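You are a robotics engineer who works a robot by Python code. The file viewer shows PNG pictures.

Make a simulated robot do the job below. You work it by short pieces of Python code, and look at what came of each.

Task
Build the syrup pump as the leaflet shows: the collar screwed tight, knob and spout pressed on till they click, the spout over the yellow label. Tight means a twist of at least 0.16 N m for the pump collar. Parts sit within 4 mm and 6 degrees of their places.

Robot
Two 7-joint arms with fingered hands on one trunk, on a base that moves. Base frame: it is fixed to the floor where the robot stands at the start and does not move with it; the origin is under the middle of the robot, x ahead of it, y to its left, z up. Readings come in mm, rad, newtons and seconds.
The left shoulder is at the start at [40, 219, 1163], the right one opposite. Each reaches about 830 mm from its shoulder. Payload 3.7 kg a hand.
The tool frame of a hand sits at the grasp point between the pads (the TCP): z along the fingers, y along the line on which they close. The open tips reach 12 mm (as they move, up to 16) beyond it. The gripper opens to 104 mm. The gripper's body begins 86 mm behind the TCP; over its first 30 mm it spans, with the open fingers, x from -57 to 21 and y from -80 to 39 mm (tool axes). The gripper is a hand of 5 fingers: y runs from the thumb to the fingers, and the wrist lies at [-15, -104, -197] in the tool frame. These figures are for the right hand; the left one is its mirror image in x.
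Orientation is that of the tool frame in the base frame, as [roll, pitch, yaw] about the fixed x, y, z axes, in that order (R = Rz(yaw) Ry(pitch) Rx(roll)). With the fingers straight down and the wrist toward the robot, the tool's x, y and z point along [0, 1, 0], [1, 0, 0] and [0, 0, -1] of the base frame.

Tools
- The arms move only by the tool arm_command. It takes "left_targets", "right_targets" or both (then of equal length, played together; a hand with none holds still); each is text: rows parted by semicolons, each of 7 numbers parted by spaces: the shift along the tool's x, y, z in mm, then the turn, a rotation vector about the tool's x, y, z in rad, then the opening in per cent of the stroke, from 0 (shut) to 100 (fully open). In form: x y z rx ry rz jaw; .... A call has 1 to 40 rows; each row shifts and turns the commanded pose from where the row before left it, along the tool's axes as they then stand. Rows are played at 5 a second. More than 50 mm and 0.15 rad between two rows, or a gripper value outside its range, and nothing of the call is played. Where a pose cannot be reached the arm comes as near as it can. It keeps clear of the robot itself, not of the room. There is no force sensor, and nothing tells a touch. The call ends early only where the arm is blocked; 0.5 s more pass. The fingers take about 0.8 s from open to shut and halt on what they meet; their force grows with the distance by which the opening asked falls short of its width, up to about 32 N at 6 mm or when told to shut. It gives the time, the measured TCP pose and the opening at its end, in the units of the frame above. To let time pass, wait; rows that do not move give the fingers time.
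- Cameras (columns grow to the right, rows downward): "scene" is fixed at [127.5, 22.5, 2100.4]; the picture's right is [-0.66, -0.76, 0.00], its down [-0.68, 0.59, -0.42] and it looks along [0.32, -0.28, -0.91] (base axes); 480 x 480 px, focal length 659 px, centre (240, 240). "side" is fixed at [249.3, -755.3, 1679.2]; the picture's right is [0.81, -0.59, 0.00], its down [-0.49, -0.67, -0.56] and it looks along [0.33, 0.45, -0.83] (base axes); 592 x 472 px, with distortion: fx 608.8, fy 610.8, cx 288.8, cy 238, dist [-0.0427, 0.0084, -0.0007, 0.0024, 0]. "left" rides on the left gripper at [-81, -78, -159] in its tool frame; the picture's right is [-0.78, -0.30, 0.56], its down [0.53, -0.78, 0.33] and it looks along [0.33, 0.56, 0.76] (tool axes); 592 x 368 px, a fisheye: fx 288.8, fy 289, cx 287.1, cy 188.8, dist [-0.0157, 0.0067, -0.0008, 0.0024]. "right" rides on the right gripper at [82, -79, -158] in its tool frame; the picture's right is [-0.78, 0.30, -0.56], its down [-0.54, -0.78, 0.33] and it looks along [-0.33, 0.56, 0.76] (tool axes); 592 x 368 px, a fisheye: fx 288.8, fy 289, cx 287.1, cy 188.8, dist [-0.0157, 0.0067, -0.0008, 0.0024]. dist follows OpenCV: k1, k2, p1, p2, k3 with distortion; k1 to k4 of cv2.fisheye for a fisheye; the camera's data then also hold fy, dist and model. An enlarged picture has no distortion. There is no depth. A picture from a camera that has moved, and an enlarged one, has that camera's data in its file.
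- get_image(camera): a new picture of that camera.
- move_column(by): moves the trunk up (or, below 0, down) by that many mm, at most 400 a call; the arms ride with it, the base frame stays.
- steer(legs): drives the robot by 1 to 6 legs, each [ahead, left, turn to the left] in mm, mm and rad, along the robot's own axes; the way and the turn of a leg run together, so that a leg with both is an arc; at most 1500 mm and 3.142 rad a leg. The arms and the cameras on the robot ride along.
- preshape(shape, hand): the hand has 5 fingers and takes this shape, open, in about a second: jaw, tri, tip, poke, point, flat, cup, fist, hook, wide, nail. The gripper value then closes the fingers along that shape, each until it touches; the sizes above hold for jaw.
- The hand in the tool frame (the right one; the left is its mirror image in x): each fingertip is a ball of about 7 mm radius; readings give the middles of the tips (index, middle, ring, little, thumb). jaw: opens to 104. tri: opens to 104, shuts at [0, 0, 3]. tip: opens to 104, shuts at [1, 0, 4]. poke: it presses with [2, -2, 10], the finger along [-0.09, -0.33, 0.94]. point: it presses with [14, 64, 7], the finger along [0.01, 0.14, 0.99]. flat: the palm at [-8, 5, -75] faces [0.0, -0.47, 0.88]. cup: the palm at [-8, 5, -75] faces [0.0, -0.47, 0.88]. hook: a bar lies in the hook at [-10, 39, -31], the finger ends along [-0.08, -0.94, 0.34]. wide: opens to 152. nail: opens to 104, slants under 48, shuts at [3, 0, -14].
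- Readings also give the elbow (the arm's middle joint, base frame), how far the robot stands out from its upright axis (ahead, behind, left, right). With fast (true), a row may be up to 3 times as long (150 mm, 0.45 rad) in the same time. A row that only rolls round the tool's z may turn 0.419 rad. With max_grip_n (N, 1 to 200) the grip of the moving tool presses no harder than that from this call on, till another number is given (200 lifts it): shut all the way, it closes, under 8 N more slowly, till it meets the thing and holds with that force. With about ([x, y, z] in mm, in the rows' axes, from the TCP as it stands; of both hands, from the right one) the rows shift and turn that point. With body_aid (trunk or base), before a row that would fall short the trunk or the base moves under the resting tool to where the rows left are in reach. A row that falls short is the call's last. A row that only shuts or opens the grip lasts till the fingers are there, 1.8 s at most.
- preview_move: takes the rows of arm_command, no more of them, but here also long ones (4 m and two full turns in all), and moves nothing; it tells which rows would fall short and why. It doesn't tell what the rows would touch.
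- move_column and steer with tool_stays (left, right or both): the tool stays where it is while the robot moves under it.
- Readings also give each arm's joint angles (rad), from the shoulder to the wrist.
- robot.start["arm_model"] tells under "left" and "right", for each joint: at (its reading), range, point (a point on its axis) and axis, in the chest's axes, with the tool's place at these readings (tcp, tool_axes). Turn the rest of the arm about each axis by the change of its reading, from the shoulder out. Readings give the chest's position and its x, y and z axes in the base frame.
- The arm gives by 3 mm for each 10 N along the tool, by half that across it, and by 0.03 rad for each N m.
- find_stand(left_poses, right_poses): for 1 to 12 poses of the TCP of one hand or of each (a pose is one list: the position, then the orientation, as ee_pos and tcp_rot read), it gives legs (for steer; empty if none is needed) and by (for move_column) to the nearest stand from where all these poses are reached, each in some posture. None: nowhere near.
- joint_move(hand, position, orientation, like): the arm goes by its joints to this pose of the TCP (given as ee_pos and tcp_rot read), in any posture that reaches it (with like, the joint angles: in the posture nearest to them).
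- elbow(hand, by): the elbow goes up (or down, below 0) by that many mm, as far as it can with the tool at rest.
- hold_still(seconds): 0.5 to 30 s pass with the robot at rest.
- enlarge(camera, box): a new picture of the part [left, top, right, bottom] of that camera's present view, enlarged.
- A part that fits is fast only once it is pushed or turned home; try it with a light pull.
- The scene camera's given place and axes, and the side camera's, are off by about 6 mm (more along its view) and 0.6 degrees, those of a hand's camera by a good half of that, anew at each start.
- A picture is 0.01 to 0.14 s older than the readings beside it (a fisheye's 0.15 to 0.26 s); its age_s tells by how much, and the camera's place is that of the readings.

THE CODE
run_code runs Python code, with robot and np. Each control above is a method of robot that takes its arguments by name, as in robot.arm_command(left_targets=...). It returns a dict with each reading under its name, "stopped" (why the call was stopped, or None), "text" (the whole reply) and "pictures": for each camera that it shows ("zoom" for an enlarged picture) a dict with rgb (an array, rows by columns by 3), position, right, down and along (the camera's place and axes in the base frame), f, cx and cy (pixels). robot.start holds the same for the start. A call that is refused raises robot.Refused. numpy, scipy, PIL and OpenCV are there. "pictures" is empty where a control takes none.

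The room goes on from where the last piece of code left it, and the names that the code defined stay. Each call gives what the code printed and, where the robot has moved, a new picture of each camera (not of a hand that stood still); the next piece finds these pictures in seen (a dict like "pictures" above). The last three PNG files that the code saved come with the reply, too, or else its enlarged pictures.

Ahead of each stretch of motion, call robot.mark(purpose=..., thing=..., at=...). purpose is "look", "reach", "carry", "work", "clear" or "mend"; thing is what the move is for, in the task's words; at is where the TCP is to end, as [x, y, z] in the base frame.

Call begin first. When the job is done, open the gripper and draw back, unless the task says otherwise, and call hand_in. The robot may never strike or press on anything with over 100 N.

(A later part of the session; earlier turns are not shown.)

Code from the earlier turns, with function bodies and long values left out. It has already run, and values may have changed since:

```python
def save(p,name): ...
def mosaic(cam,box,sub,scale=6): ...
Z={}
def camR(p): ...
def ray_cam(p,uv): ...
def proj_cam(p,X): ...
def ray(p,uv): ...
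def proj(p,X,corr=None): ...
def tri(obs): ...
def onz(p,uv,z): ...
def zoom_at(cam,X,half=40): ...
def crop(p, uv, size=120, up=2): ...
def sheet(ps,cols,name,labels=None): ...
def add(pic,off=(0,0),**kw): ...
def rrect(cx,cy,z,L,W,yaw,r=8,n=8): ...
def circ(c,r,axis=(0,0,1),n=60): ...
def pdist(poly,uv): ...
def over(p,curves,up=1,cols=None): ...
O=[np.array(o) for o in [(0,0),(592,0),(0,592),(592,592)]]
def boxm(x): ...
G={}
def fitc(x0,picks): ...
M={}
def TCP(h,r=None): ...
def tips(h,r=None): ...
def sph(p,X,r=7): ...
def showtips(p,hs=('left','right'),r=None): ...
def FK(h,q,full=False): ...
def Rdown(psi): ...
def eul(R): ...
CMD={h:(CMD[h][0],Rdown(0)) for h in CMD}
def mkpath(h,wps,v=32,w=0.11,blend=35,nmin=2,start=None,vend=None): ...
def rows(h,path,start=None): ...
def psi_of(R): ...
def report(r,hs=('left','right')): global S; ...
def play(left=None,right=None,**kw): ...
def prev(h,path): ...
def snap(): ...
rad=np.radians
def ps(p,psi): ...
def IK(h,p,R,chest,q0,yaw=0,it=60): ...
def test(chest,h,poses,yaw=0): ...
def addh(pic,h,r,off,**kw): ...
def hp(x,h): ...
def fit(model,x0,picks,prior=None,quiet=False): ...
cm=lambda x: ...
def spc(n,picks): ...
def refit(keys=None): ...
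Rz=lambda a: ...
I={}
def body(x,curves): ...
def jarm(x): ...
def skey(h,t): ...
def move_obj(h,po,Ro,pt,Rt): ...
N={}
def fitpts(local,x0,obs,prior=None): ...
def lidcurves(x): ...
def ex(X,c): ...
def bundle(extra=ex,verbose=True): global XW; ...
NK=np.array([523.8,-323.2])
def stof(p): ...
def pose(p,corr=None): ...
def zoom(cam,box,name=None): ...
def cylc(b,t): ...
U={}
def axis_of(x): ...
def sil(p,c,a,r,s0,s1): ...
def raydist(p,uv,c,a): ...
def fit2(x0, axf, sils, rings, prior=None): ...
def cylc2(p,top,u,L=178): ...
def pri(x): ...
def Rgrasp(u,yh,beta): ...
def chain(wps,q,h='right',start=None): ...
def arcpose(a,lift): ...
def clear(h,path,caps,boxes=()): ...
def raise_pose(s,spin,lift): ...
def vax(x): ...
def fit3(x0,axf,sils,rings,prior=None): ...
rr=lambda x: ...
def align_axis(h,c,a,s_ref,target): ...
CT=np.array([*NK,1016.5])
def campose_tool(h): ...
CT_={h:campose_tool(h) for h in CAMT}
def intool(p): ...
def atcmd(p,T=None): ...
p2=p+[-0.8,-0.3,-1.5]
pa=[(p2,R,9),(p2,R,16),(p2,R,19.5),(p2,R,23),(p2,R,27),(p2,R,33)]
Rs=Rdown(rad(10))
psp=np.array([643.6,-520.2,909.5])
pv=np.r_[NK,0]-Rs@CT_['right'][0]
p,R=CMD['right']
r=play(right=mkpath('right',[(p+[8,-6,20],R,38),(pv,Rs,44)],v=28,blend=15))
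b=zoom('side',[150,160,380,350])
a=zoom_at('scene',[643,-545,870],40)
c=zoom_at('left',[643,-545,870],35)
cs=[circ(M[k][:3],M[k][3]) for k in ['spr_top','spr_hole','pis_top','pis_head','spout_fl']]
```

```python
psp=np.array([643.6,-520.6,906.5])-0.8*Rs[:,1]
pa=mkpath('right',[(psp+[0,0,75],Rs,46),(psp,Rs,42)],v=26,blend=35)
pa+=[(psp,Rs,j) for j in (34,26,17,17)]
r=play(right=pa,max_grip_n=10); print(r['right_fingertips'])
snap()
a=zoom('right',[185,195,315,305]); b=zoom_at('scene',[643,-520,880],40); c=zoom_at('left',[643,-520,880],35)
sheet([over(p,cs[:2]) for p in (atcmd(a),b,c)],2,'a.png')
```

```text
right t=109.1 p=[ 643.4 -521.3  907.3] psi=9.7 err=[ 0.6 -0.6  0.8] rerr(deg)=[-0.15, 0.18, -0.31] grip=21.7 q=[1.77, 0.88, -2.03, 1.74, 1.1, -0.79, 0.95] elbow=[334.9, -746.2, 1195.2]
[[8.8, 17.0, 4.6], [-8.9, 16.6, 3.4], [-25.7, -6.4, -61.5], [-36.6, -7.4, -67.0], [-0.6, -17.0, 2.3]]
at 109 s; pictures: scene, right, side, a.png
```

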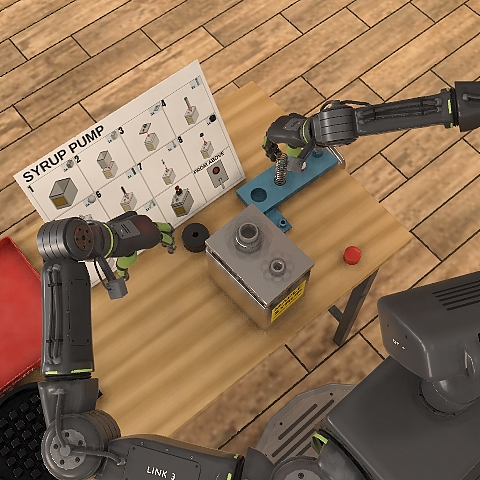

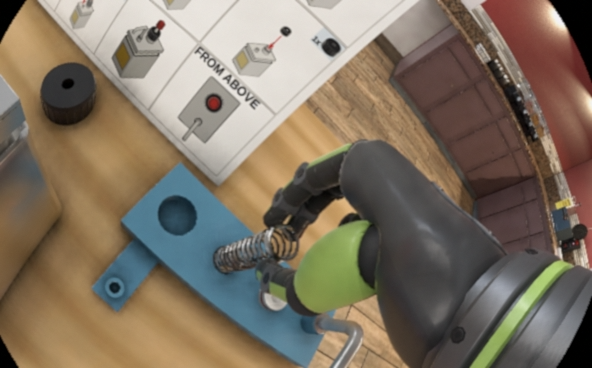

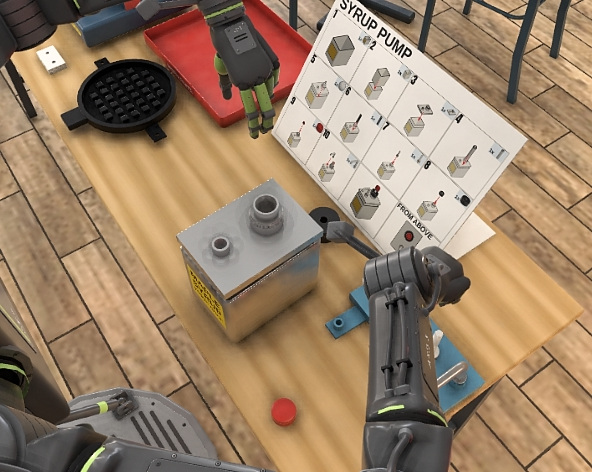

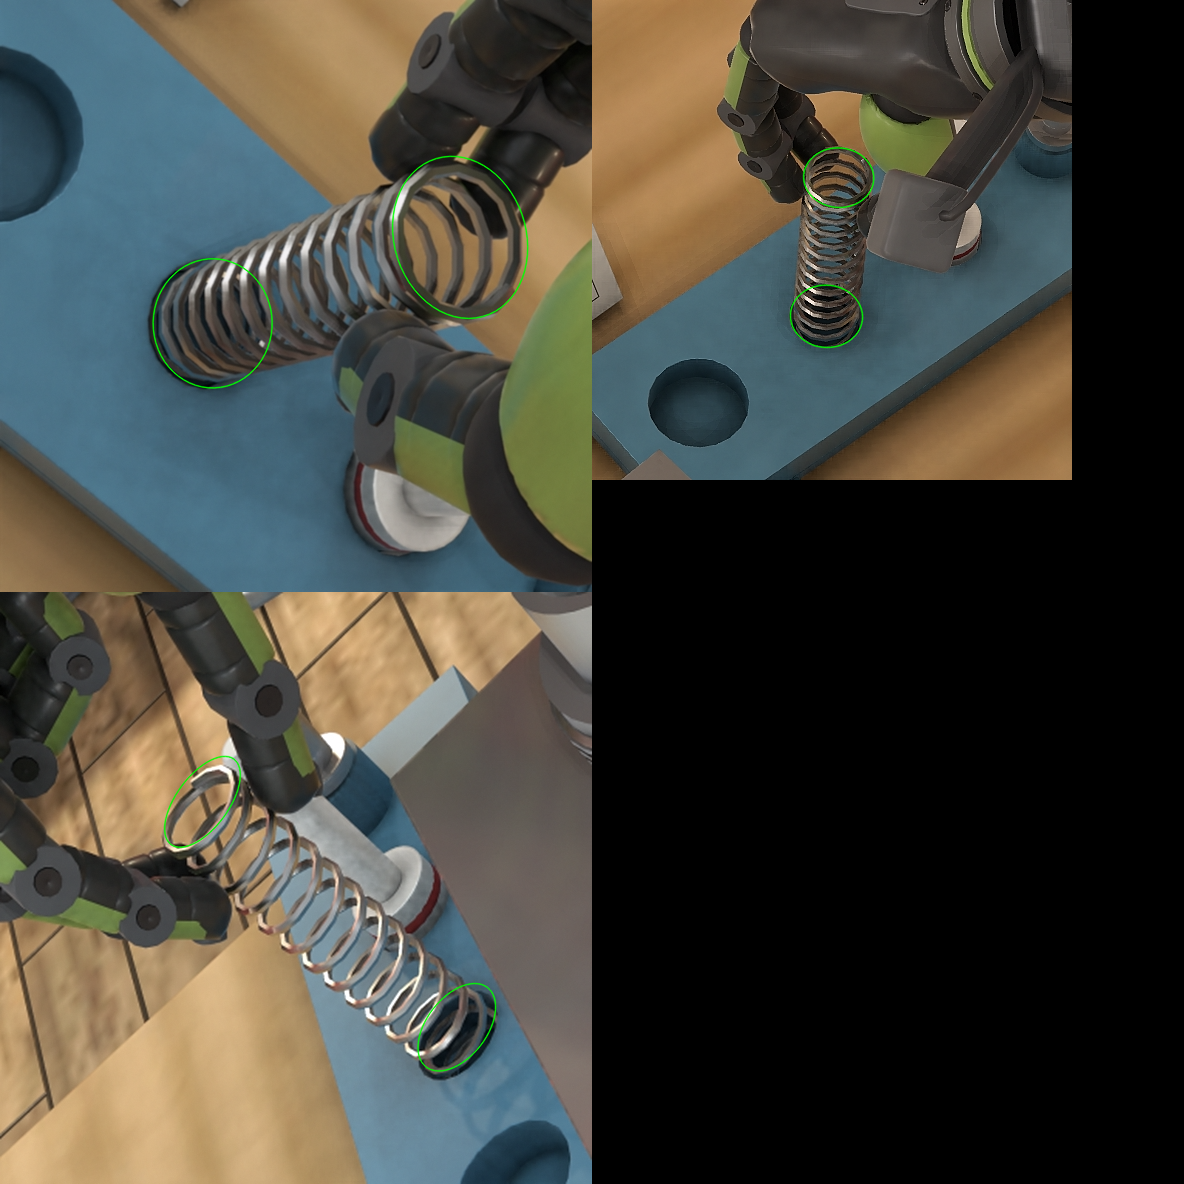

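```python
robot.mark(purpose='carry',thing='spring',at=[*NK,1029])
r=play(right=mkpath('right',[(psp+[0,0,13],)],v=7)); print(r['right_fingertips'])
snap(); a1=zoom('right',[185,195,315,305])
dif=np.abs(a1['rgb'].astype(float)-a['rgb'])[160:320,385:530].mean(); print(dif)
sheet([a,a1],2,'b.png')
if r['right_grip_width']>20:
    off=psp-np.array([643.6,-520.2,0]); ph=np.array([*NK,1124])+[off[0],off[1]-0.5,0]
    pa=mkpath('right',[(psp+[0,0,35],),(psp+[-15,25,230],),(ph+[0,0,12],),(ph,)],v=26,blend=50)
    r=play(right=pa); print(r['right_fingertips'])
    snap()
    Z2={'r':zoom('right',[185,195,315,305]),'c':zoom_at('scene',[*NK,1060],45),'l':zoom_at('left',[*NK,1040],60),'s':zoom_at('side',[*NK,1050],60)}
    def sprc(p,c,a,L=108,r=12.2): return [circ(c,r,a),circ(c-L*a,r,a)]+sil(p,c,a,r,-L,0)
    sheet([over(p,sprc(p,np.array([*NK,1124+12.5]),np.array([0,0,1.]))+[circ(CT,15)]) for p in (atcmd(Z2['r']),Z2['c'],Z2['l'],Z2['s'])],2,'a.png')
```

```text
right t=110.2 p=[ 642.4 -521.5  920.1] psi=9.7 err=[-0.4 -0.8  0.6] rerr(deg)=[-0.15, 0.18, -0.31] grip=20.8 q=[1.79, 0.89, -2.01, 1.75, 1.13, -0.82, 0.93] elbow=[336.9, -743.9, 1200.0]
[[7.0, 17.0, 3.8], [-8.4, 16.8, 2.7], [-25.4, -5.3, -64.8], [-37.1, -5.8, -70.3], [-0.6, -17.0, 2.3]]
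13.325775862068966
right t=114.4 p=[ 523.9 -323.3 1122.4] psi=9.7 err=[ 0.9  0.9 -1.6] rerr(deg)=[-0.15, 0.18, -0.31] grip=20.7 q=[2.25, 0.48, -1.79, 1.97, 1.54, -1.27, 1.35] elbow=[349.4, -640.5, 1342.5]
[[7.0, 17.0, 3.8], [-8.4, 16.8, 2.7], [-25.4, -5.3, -64.8], [-37.1, -5.8, -70.3], [-0.6, -17.0, 2.3]]
at 114 s; pictures: scene, right, side, b.png, a.png
```

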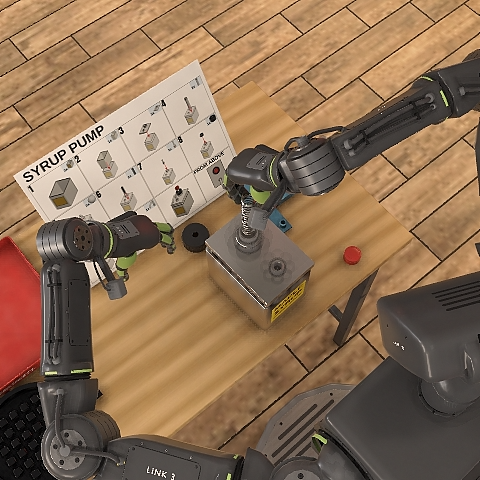

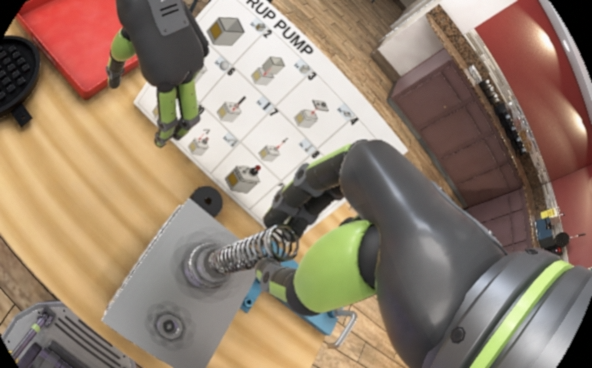

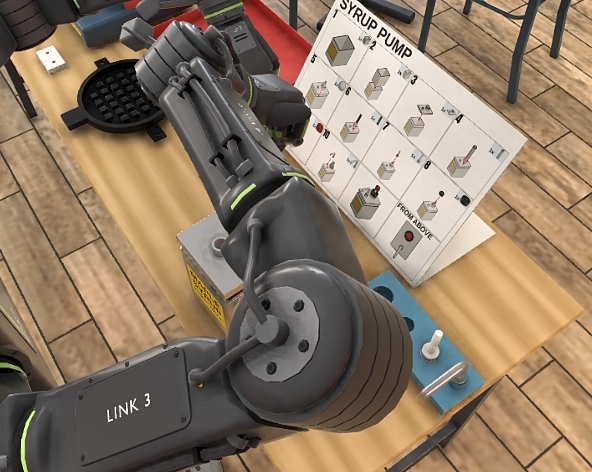

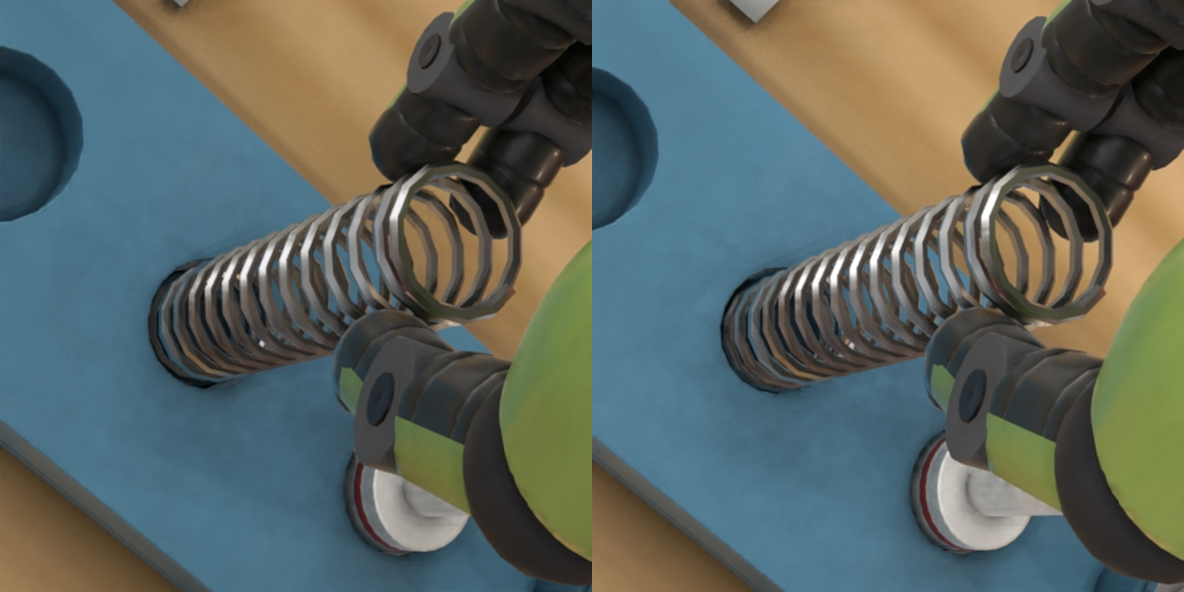

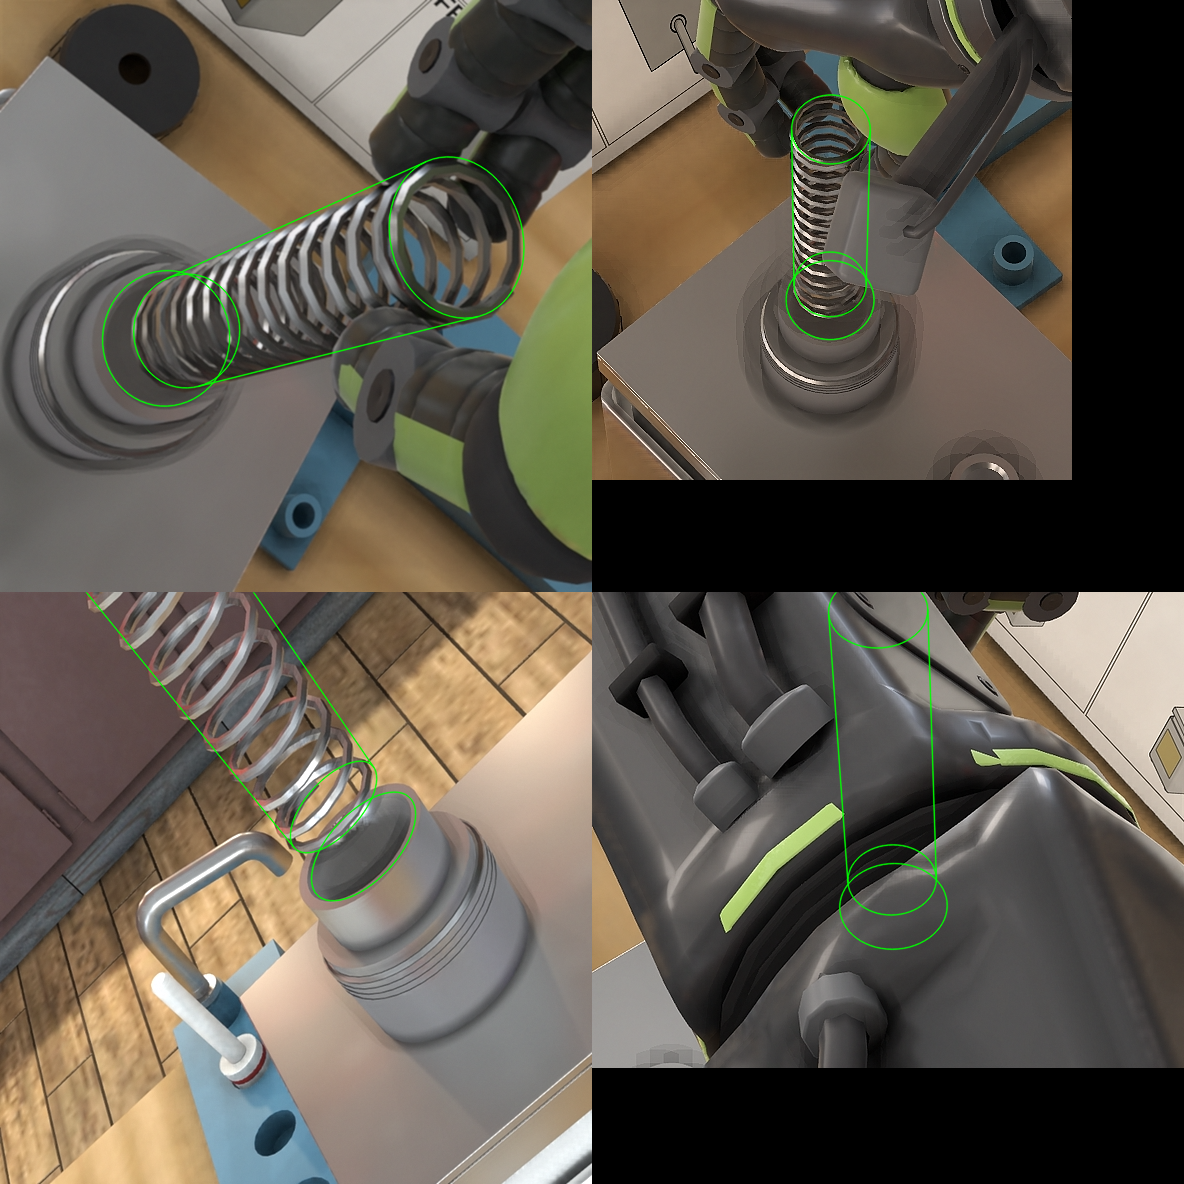

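```python
p,R=CMD['right']; pe=np.array([p[0]-0.4,p[1]-0.5,1029.5])
pa=mkpath('right',[(np.r_[pe[:2],1104],R)],v=7)[:-1]
pa+=mkpath('right',[(pe,R)],v=16,start=(pa[-1][0],R))
r=play(right=pa); print(r['right_fingertips'])
snap(); a1=zoom('right',[205,195,325,305]); c1=zoom_at('left',[*NK,1020],50)
if abs(r['right_ee_pos'][2]-1029.5)<3.5:
    r=play(right=[(pe,R,j) for j in (24,29,35,40)])
snap(); a2=zoom('right',[205,195,325,305]); c2=zoom_at('left',[*NK,1020],50)
sheet([a1,c1,a2,c2],2,'a.png')
```

```text
right t=116.8 p=[ 523.9 -323.6 1030.8] psi=9.7 err=[1.3 1.1 1.3] rerr(deg)=[-0.15, 0.18, -0.31] grip=20.2 q=[2.1, 0.47, -1.91, 2.09, 1.28, -1.19, 1.54] elbow=[376.4, -638.7, 1303.6]
[[9.3, 17.3, 4.3], [-8.4, 16.8, 2.7], [-24.9, -4.4, -65.6], [-37.3, -5.1, -71.3], [-0.6, -17.0, 2.3]]
right t=118.8 p=[ 524.1 -323.6 1031.2] psi=9.7 err=[1.5 1.1 1.7] rerr(deg)=[-0.15, 0.18, -0.31] grip=41.4 q=[2.1, 0.47, -1.91, 2.09, 1.28, -1.19, 1.54] elbow=[373.5, -635.7, 1306.4]
at 119 s; pictures: scene, right, side, a.png
```

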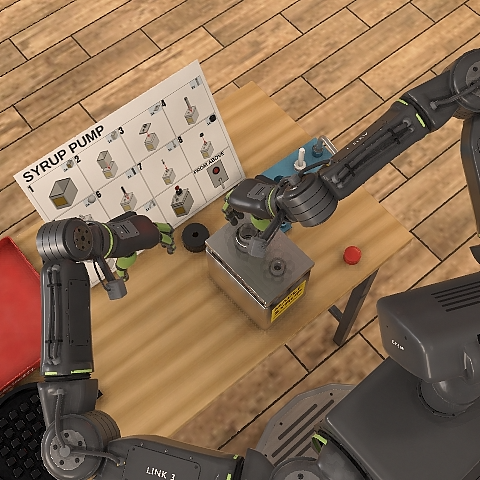

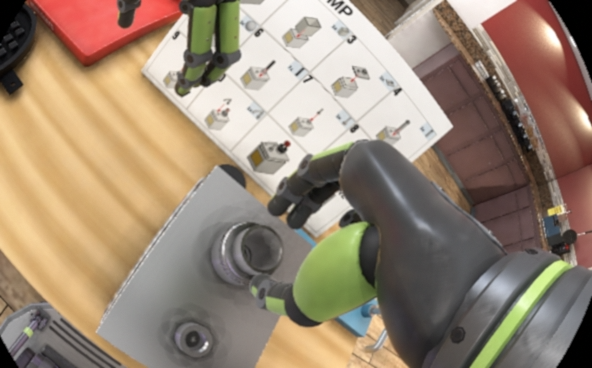

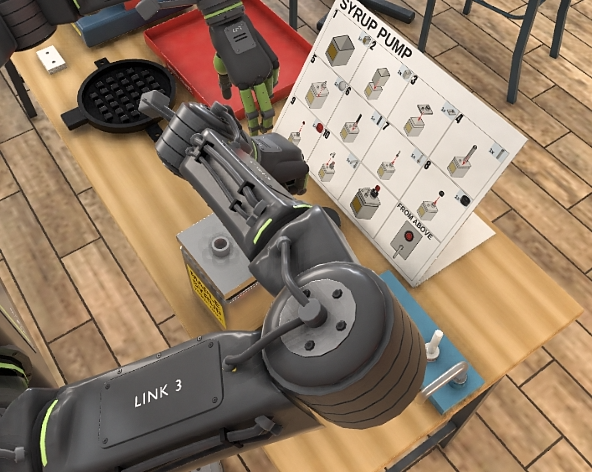

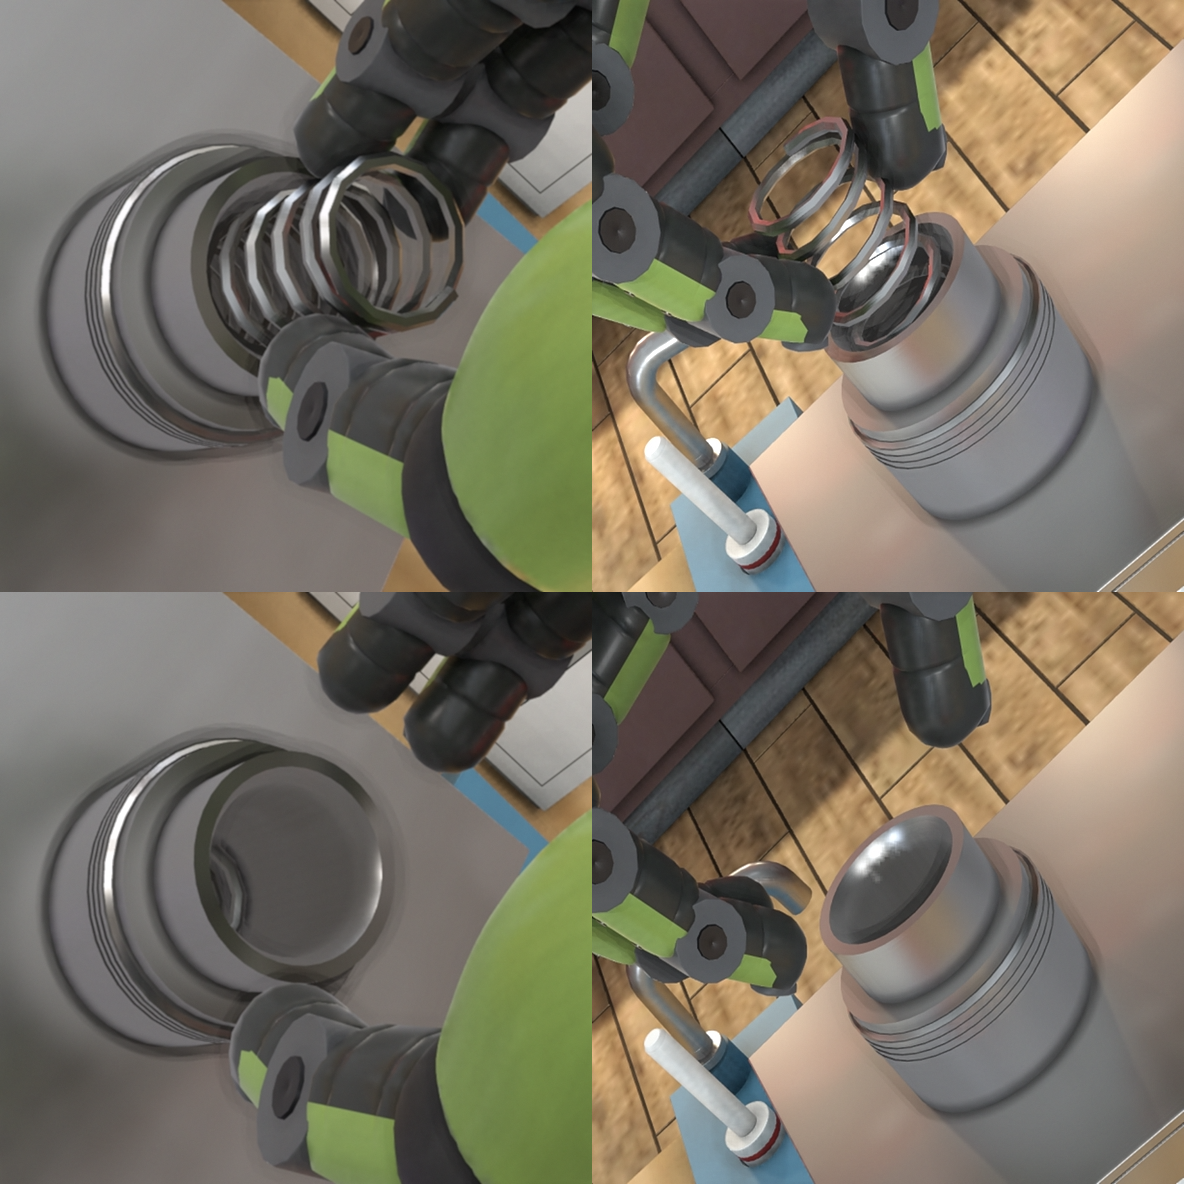

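```python
for z in (990,985,980,975,970):
    print(z,round(pdist(proj(atcmd(a2),circ((*NK,z),12.2)),np.array([246,905-592.])),1))
def spoutm(x):
    # x: base xy, z flange top, heading, h1 (corner height), L, drop at far corner, tip length, bend radius
    b=np.array([x[0],x[1],x[2]]); d=np.array([np.cos(x[3]),np.sin(x[3]),0]); zc=np.array([0,0,1.])
    P=[b,b+zc*x[4],b+d*x[5]+zc*(x[4]-x[6]),b+d*x[5]+zc*(x[4]-x[6]-x[7])]
    out=[P[0]]
    for i in (1,2):
        u0=(P[i]-P[i-1])/np.linalg.norm(P[i]-P[i-1]); u1=(P[i+1]-P[i])/np.linalg.norm(P[i+1]-P[i])
        for s in np.linspace(0,1,8): out.append((1-s)**2*(P[i]-u0*x[8])+2*s*(1-s)*P[i]+s*s*(P[i]+u1*x[8]))
    return [np.array(out+[P[3]])]
Sp={'c':zoom_at('scene',[600,-635,870],40),'l':zoom_at('left',[600,-635,880],30)}
xs0=[642,-633,844,np.pi,60,85,5,22,14]
sheet([over(p,spoutm(xs0)) for p in (G['sp_c'],Z['s1'],N['l2'],Sp['l'])],2,'a.png')
sheet([over(p,spoutm(xs0)) for p in (I['r2'],U['r'],G['sp_s'],U['s'])],2,'b.png')
```

```text
990 -38.1
985 -26.3
980 -13.9
975 -1.3
970 11.2
at 119 s; pictures: a.png, b.png
```

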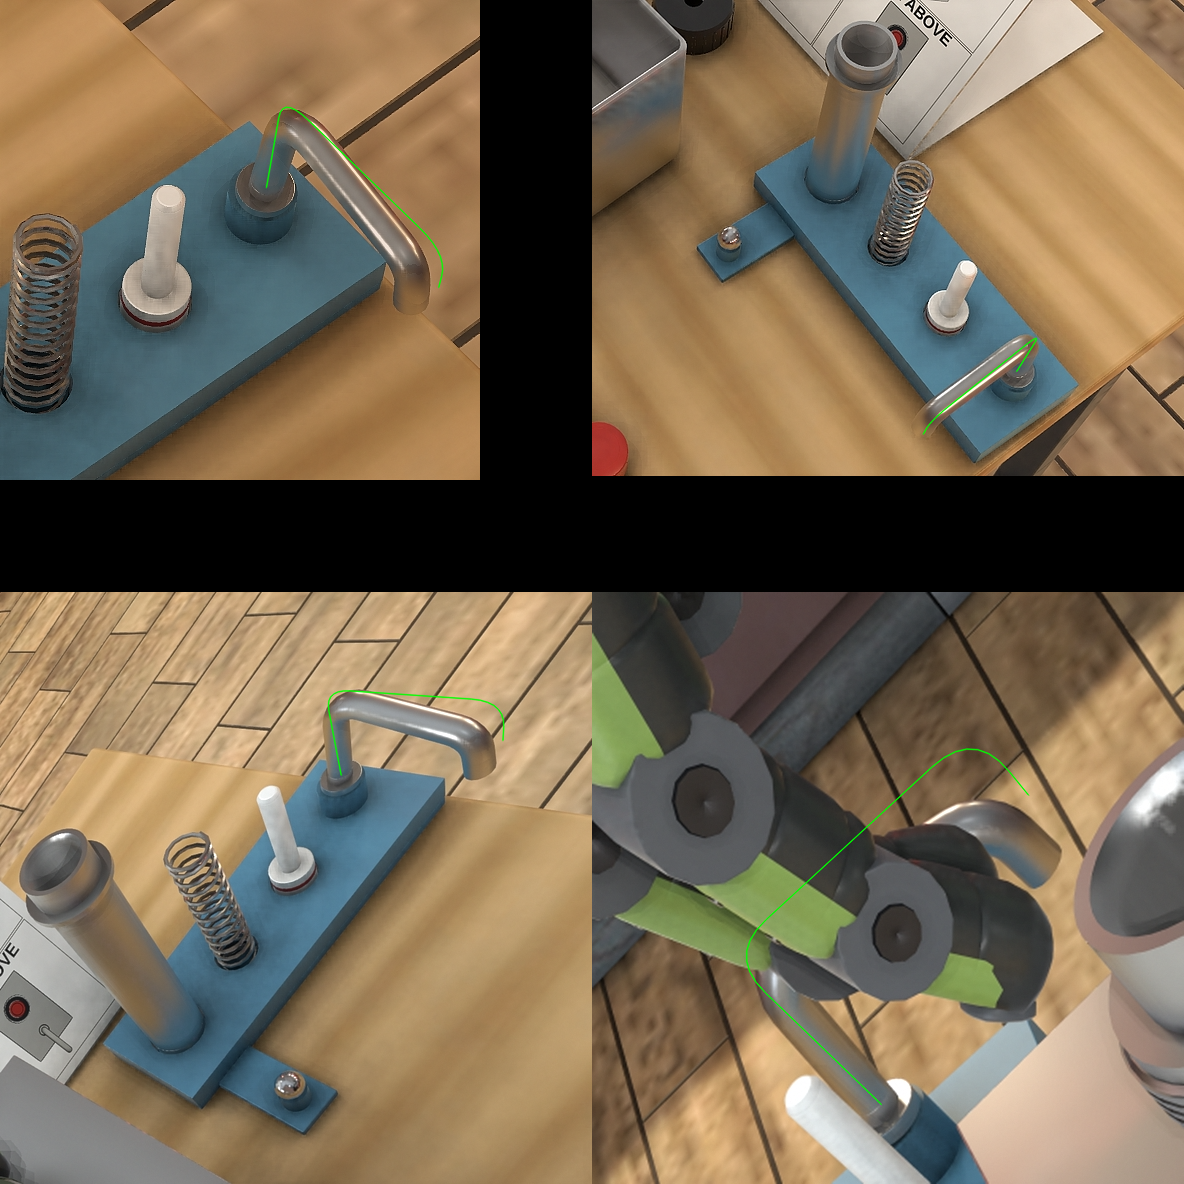

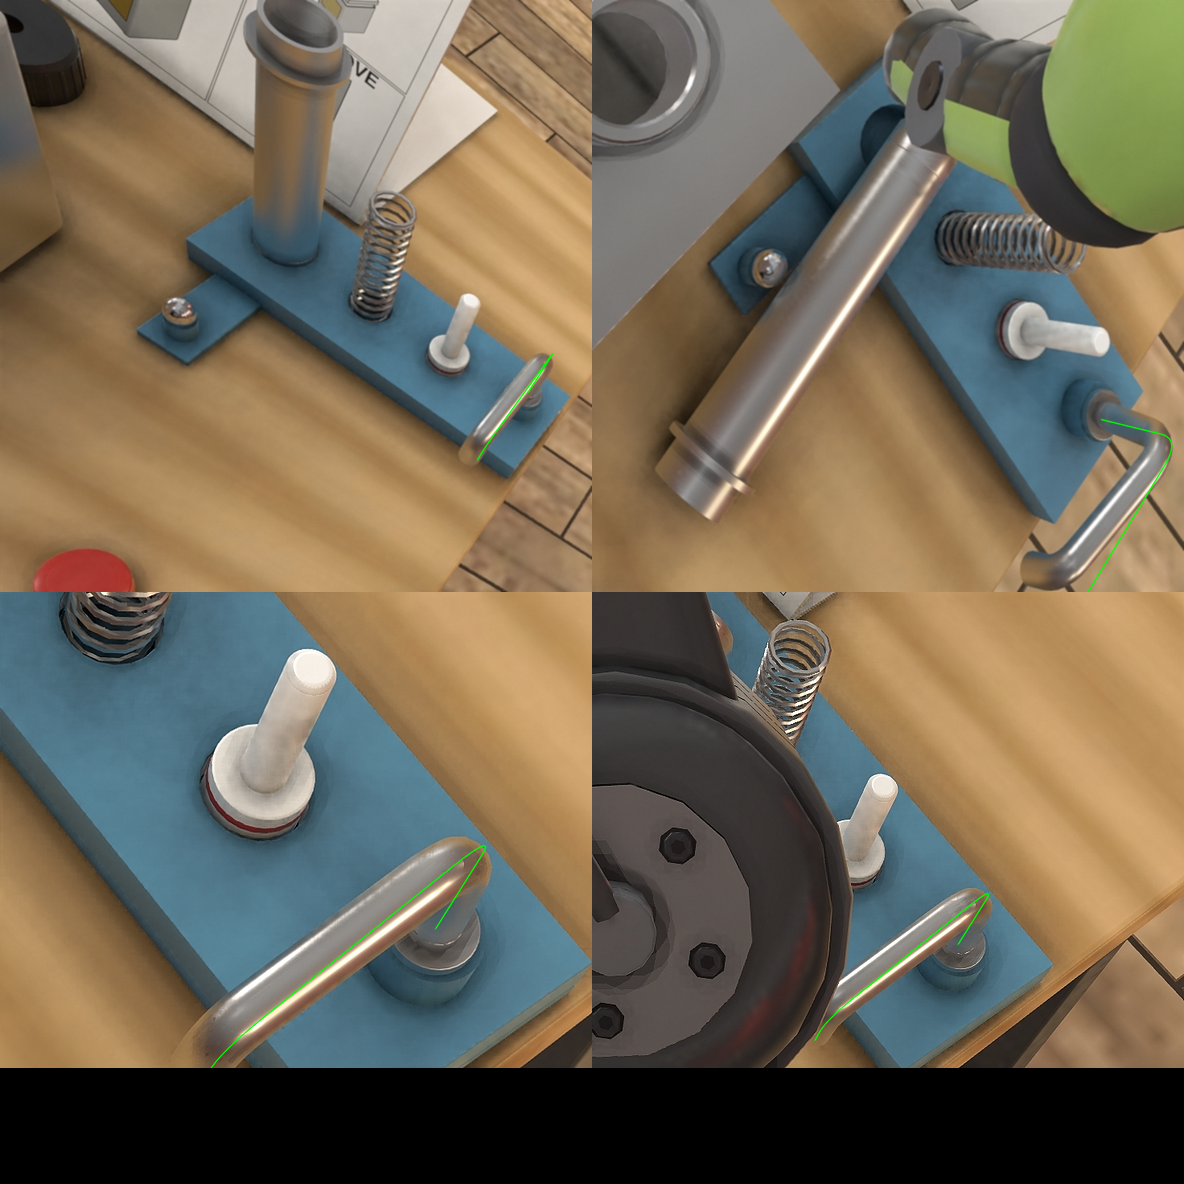

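```python
xs=fit(spoutm,xs0,[(G['sp_c'],0,[(270,170),(277,140),(295,126),(340,175),(390,230),(411,268),(411,298)],O[0]),
(N['l2'],0,[(338,750),(336,722),(355,703),(400,715),(450,729),(478,747),(480,772)],O[2]),
(U['r'],0,[(1125,423),(1156,442),(1120,503),(1085,548),(1060,571),(1030,570)],O[1]),
(G['sp_s'],0,[(445,905),(400,902),(320,958),(240,1015),(205,1050)],O[2]),
(I['r2'],0,[(520,381),(495,414),(472,452)],O[0]),(Sp['l'],0,[(860,1080),(800,1017),(965,822),(1010,828),(1045,866)],O[3])],lambda x:[(x[2]-844)/.1,(x[0]-642)/1,(x[1]+632.8)/1,(x[7]-22)/3])
print(spoutm(xs)[0][[0,1,4,8,9,12,16,17]])
sheet([over(p,spoutm(xs)) for p in (G['sp_c'],U['r'],N['l2'],G['sp_s'])],2,'a.png')
sl=spoutm(xs)[0]
CAPS={'spout':(sl[0],sl[4],7.5),'spout2':(sl[4],sl[12],7.5),'cyl':((*NK,975),(*NK,1000),24.3)}
ppi=np.array([641,-577.3,881.5])
for ps_ in (10,25,40): print(ps_,clear('right',[(ppi,Rdown(rad(ps_)),0)],CAPS))
```

```text
fit [640.905, -632.463, 844.0, 3.07, 55.957, 78.052, 12.216, 22.0, 23.476] res [-1.   0.5 -1.3  0.4 -3.9 -4.1 -0.   0.5  2.6 -1.6  1.3  1.5 -3.5  1.1 -3.8 -0.2  1.7  0.8 -0.8  4.6 -1.  -1.2 -1.1  0.9  0.1  6.   3.5 -1.2 -0.7  2.3 -0.6
 -0.7  7.5  0.  -1.1  0.3  0. ]
[[ 640.9 -632.5  844. ]
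 [ 640.9 -632.5  876.5]
 [ 636.7 -632.2  891.6]
 [ 617.8 -630.8  896.3]
 [ 586.2 -628.5  891.4]
 [ 570.6 -627.4  884.6]
 [ 563.1 -626.9  864.3]
 [ 563.1 -626.9  865.7]]
10 {'spout': (np.float64(34.9), 0, 17), 'spout2': (np.float64(28.9), 0, 5), 'cyl': (np.float64(143.4), 0, 21), 'pump': (np.float64(119.7), 0, 21), 'leaf': (np.float64(999.0), 0, 0)}
25 {'spout': (np.float64(31.0), 0, 5), 'spout2': (np.float64(20.1), 0, 5), 'cyl': (np.float64(169.9), 0, 21), 'pump': (np.float64(144.0), 0, 21), 'leaf': (np.float64(999.0), 0, 0)}
40 {'spout': (np.float64(21.5), 0, 5), 'spout2': (np.float64(12.6), 0, 5), 'cyl': (np.float64(200.2), 0, 21), 'pump': (np.float64(169.0), 0, 6), 'leaf': (np.float64(999.0), 0, 0)}
at 119 s; pictures: a.png
```

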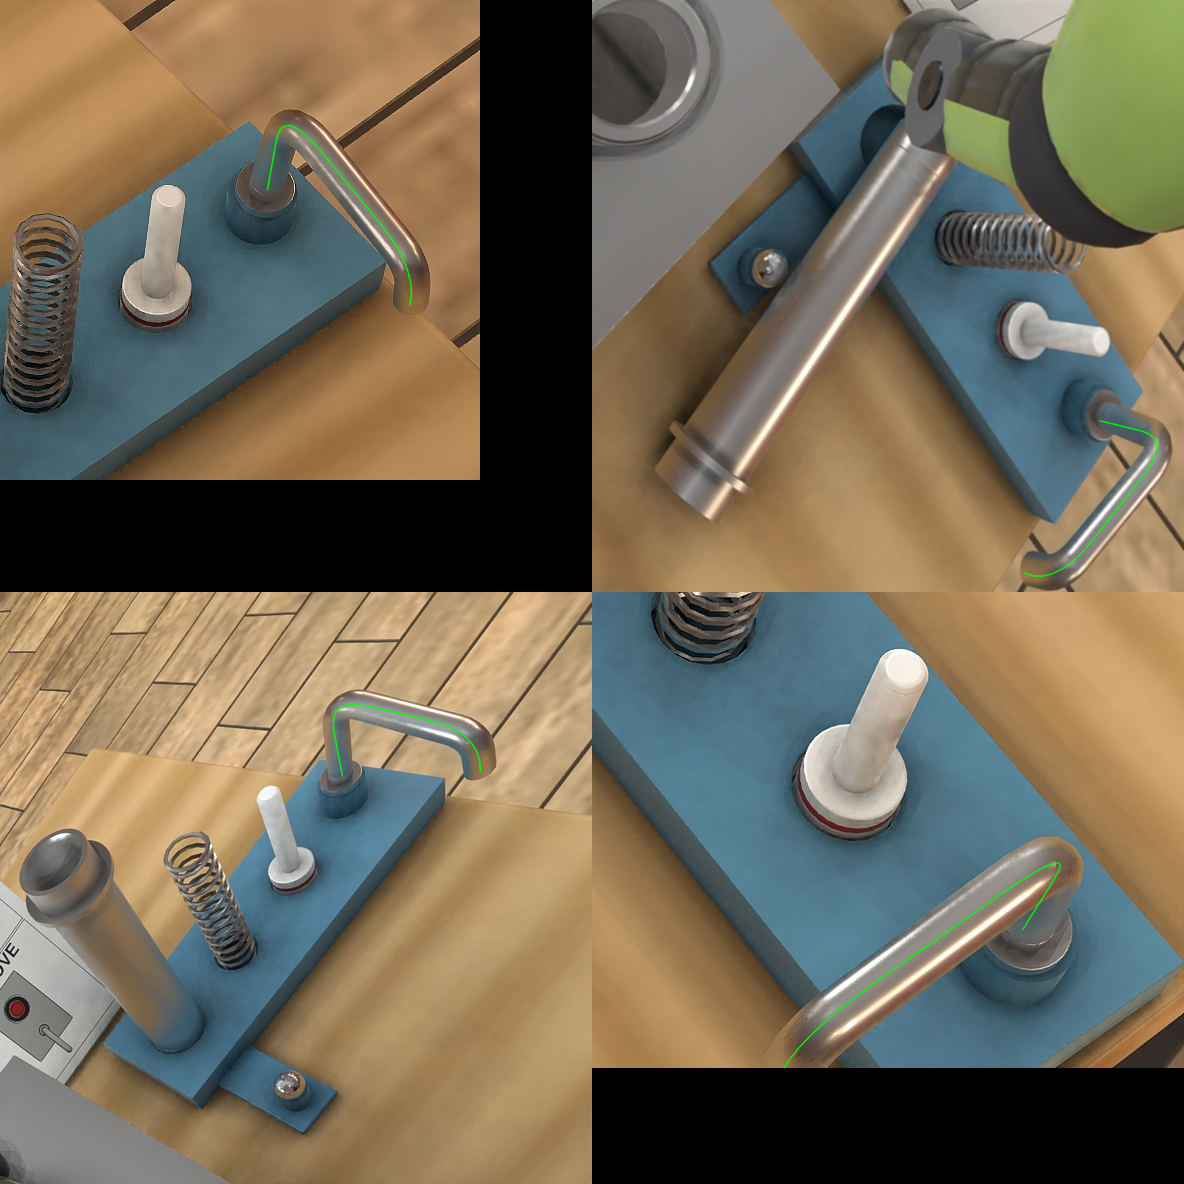

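```python
ppi=np.array([640.8,-577.7,881.5])-1.9*Rs[:,1]
robot.mark(purpose='reach',thing='piston',at=ppi.tolist())
p,R=CMD['right']
pa=mkpath('right',[(p+[10,-20,24],R,40),((625,-540,1020),R,36),(ppi+[0,0,60],Rs,34),(ppi,Rs,30)],v=30,blend=40)
print(clear('right',pa[3:],CAPS))
pa+=[(ppi,Rs,j) for j in (22,14,3,3)]
r=play(right=pa,max_grip_n=8); print(r['right_fingertips'])
snap()
a=zoom('right',[205,205,315,295]); b=zoom_at('scene',[641,-577,870],40); c=zoom_at('left',[641,-577,870],28)
sheet([over(p,cs[2:4]) for p in (atcmd(a),b,c)],2,'a.png')
```

```text
{'spout': (np.float64(33.6), 11, 17), 'spout2': (np.float64(28.1), 11, 5), 'cyl': (np.float64(61.1), 0, 2), 'pump': (np.float64(55.9), 0, 0), 'leaf': (np.float64(157.2), 4, 3)}
right t=124.8 p=[ 639.6 -578.1  881.4] psi=9.7 err=[ 0.7 -0.1 -0.1] rerr(deg)=[-0.04, 0.2, -0.31] grip=7.3 q=[1.76, 0.98, -2.11, 1.7, 1.13, -0.66, 0.83] elbow=[311.5, -769.3, 1190.6]
[[7.6, 11.6, 3.5], [-8.6, 9.5, 3.3], [-24.5, -6.3, -56.5], [-36.2, -8.4, -63.1], [0.0, -9.2, 1.8]]
at 125 s; pictures: scene, right, side, a.png
```

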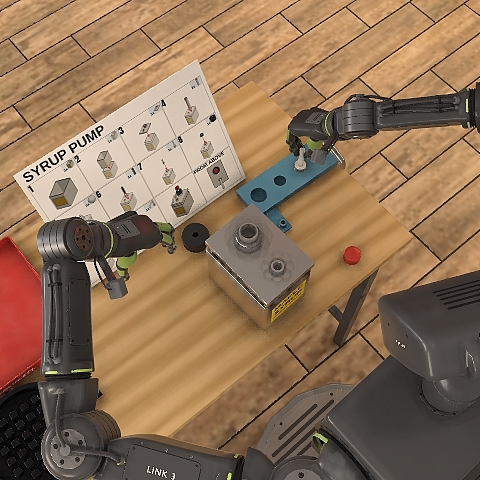

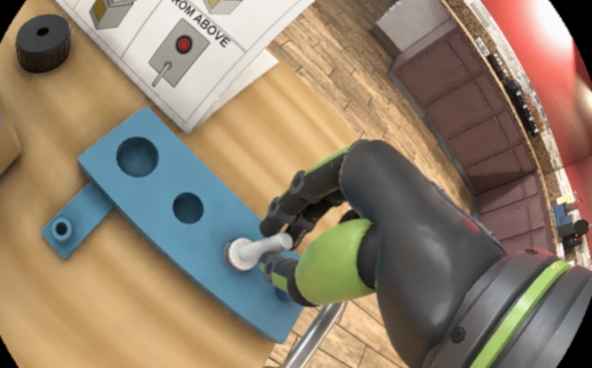

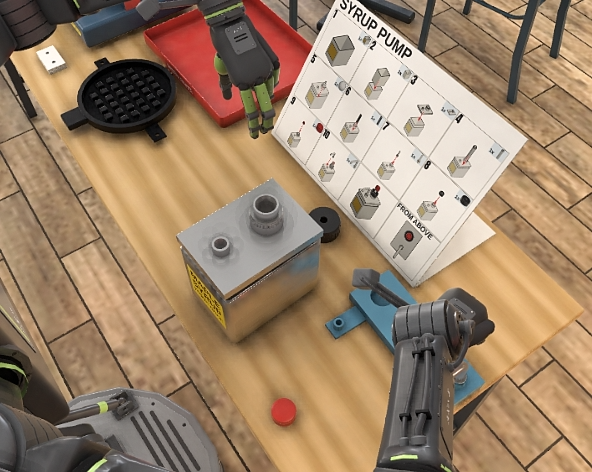

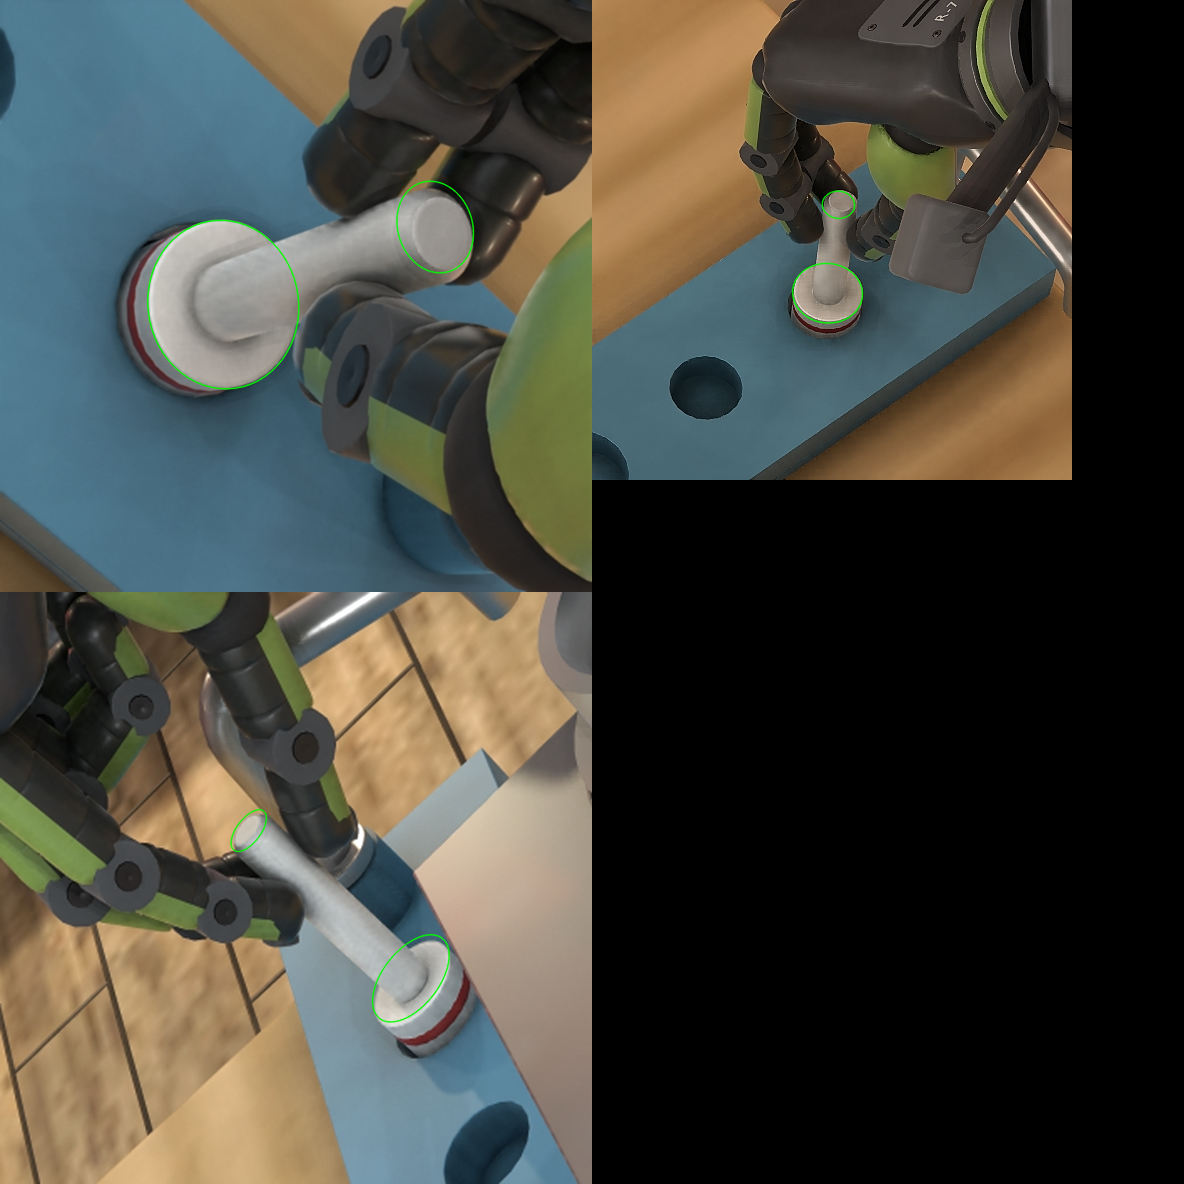

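```python
robot.mark(purpose='carry',thing='piston',at=[*NK,1036])
r=play(right=mkpath('right',[(ppi+[0,0,20],)],v=8)); print(r['right_fingertips'])
snap(); a1=zoom('right',[205,205,315,295]); c1=zoom_at('left',[641,-577,870],28)
sheet([a1,c1],2,'b.png')
if r['right_grip_width']>4:
    ph=np.array([*NK,1100])+1.9*-Rs[:,1]+[-0.8,-0.9,0]
    pa=mkpath('right',[(ppi+[0,0,45],),(ppi+[-25,55,215],),(ph+[0,0,14],),(ph,)],v=27,blend=55)
    r=play(right=pa); print(r['right_fingertips'])
    snap()
    Z3={'r':zoom('right',[195,205,315,305]),'c':zoom_at('scene',[*NK,1050],40),'l':zoom_at('left',[*NK,1040],55)}
    def pisc(p,c,a): return [circ(c,5.8,a),circ(c-59*a,13,a),circ(c-73*a,13,a)]+sil(p,c,a,5.8,-59,0)
    sheet([over(p,pisc(p,np.array([*NK,1100+12.]),np.array([0,0,1.]))+[circ(CT,15)]) for p in (atcmd(Z3['r']),Z3['c'],Z3['l'])]+[Z3['l']],2,'a.png')
```

```text
right t=126.1 p=[ 639.7 -578.8  901. ] psi=9.7 err=[ 0.8 -0.8 -0.5] rerr(deg)=[-0.04, 0.2, -0.31] grip=7.9 q=[1.84, 0.99, -2.13, 1.72, 1.2, -0.69, 0.79] elbow=[309.5, -763.6, 1201.6]
[[9.2, 10.9, 4.3], [-8.6, 9.5, 3.3], [-24.3, -5.9, -65.2], [-37.0, -5.4, -70.4], [0.0, -9.2, 1.8]]
right t=130.1 p=[ 522.1 -323.2 1100.7] psi=9.8 err=[1.  1.2 0.7] rerr(deg)=[-0.14, 0.13, -0.25] grip=6.8 q=[2.27, 0.47, -1.87, 2.01, 1.5, -1.21, 1.41] elbow=[349.2, -639.3, 1341.3]
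[[8.9, 10.2, 3.4], [-10.6, 7.1, 2.7], [-25.0, -4.1, -64.8], [-37.0, -5.4, -70.4], [0.0, -9.2, 1.8]]
at 130 s; pictures: scene, right, side, b.png, a.png
```

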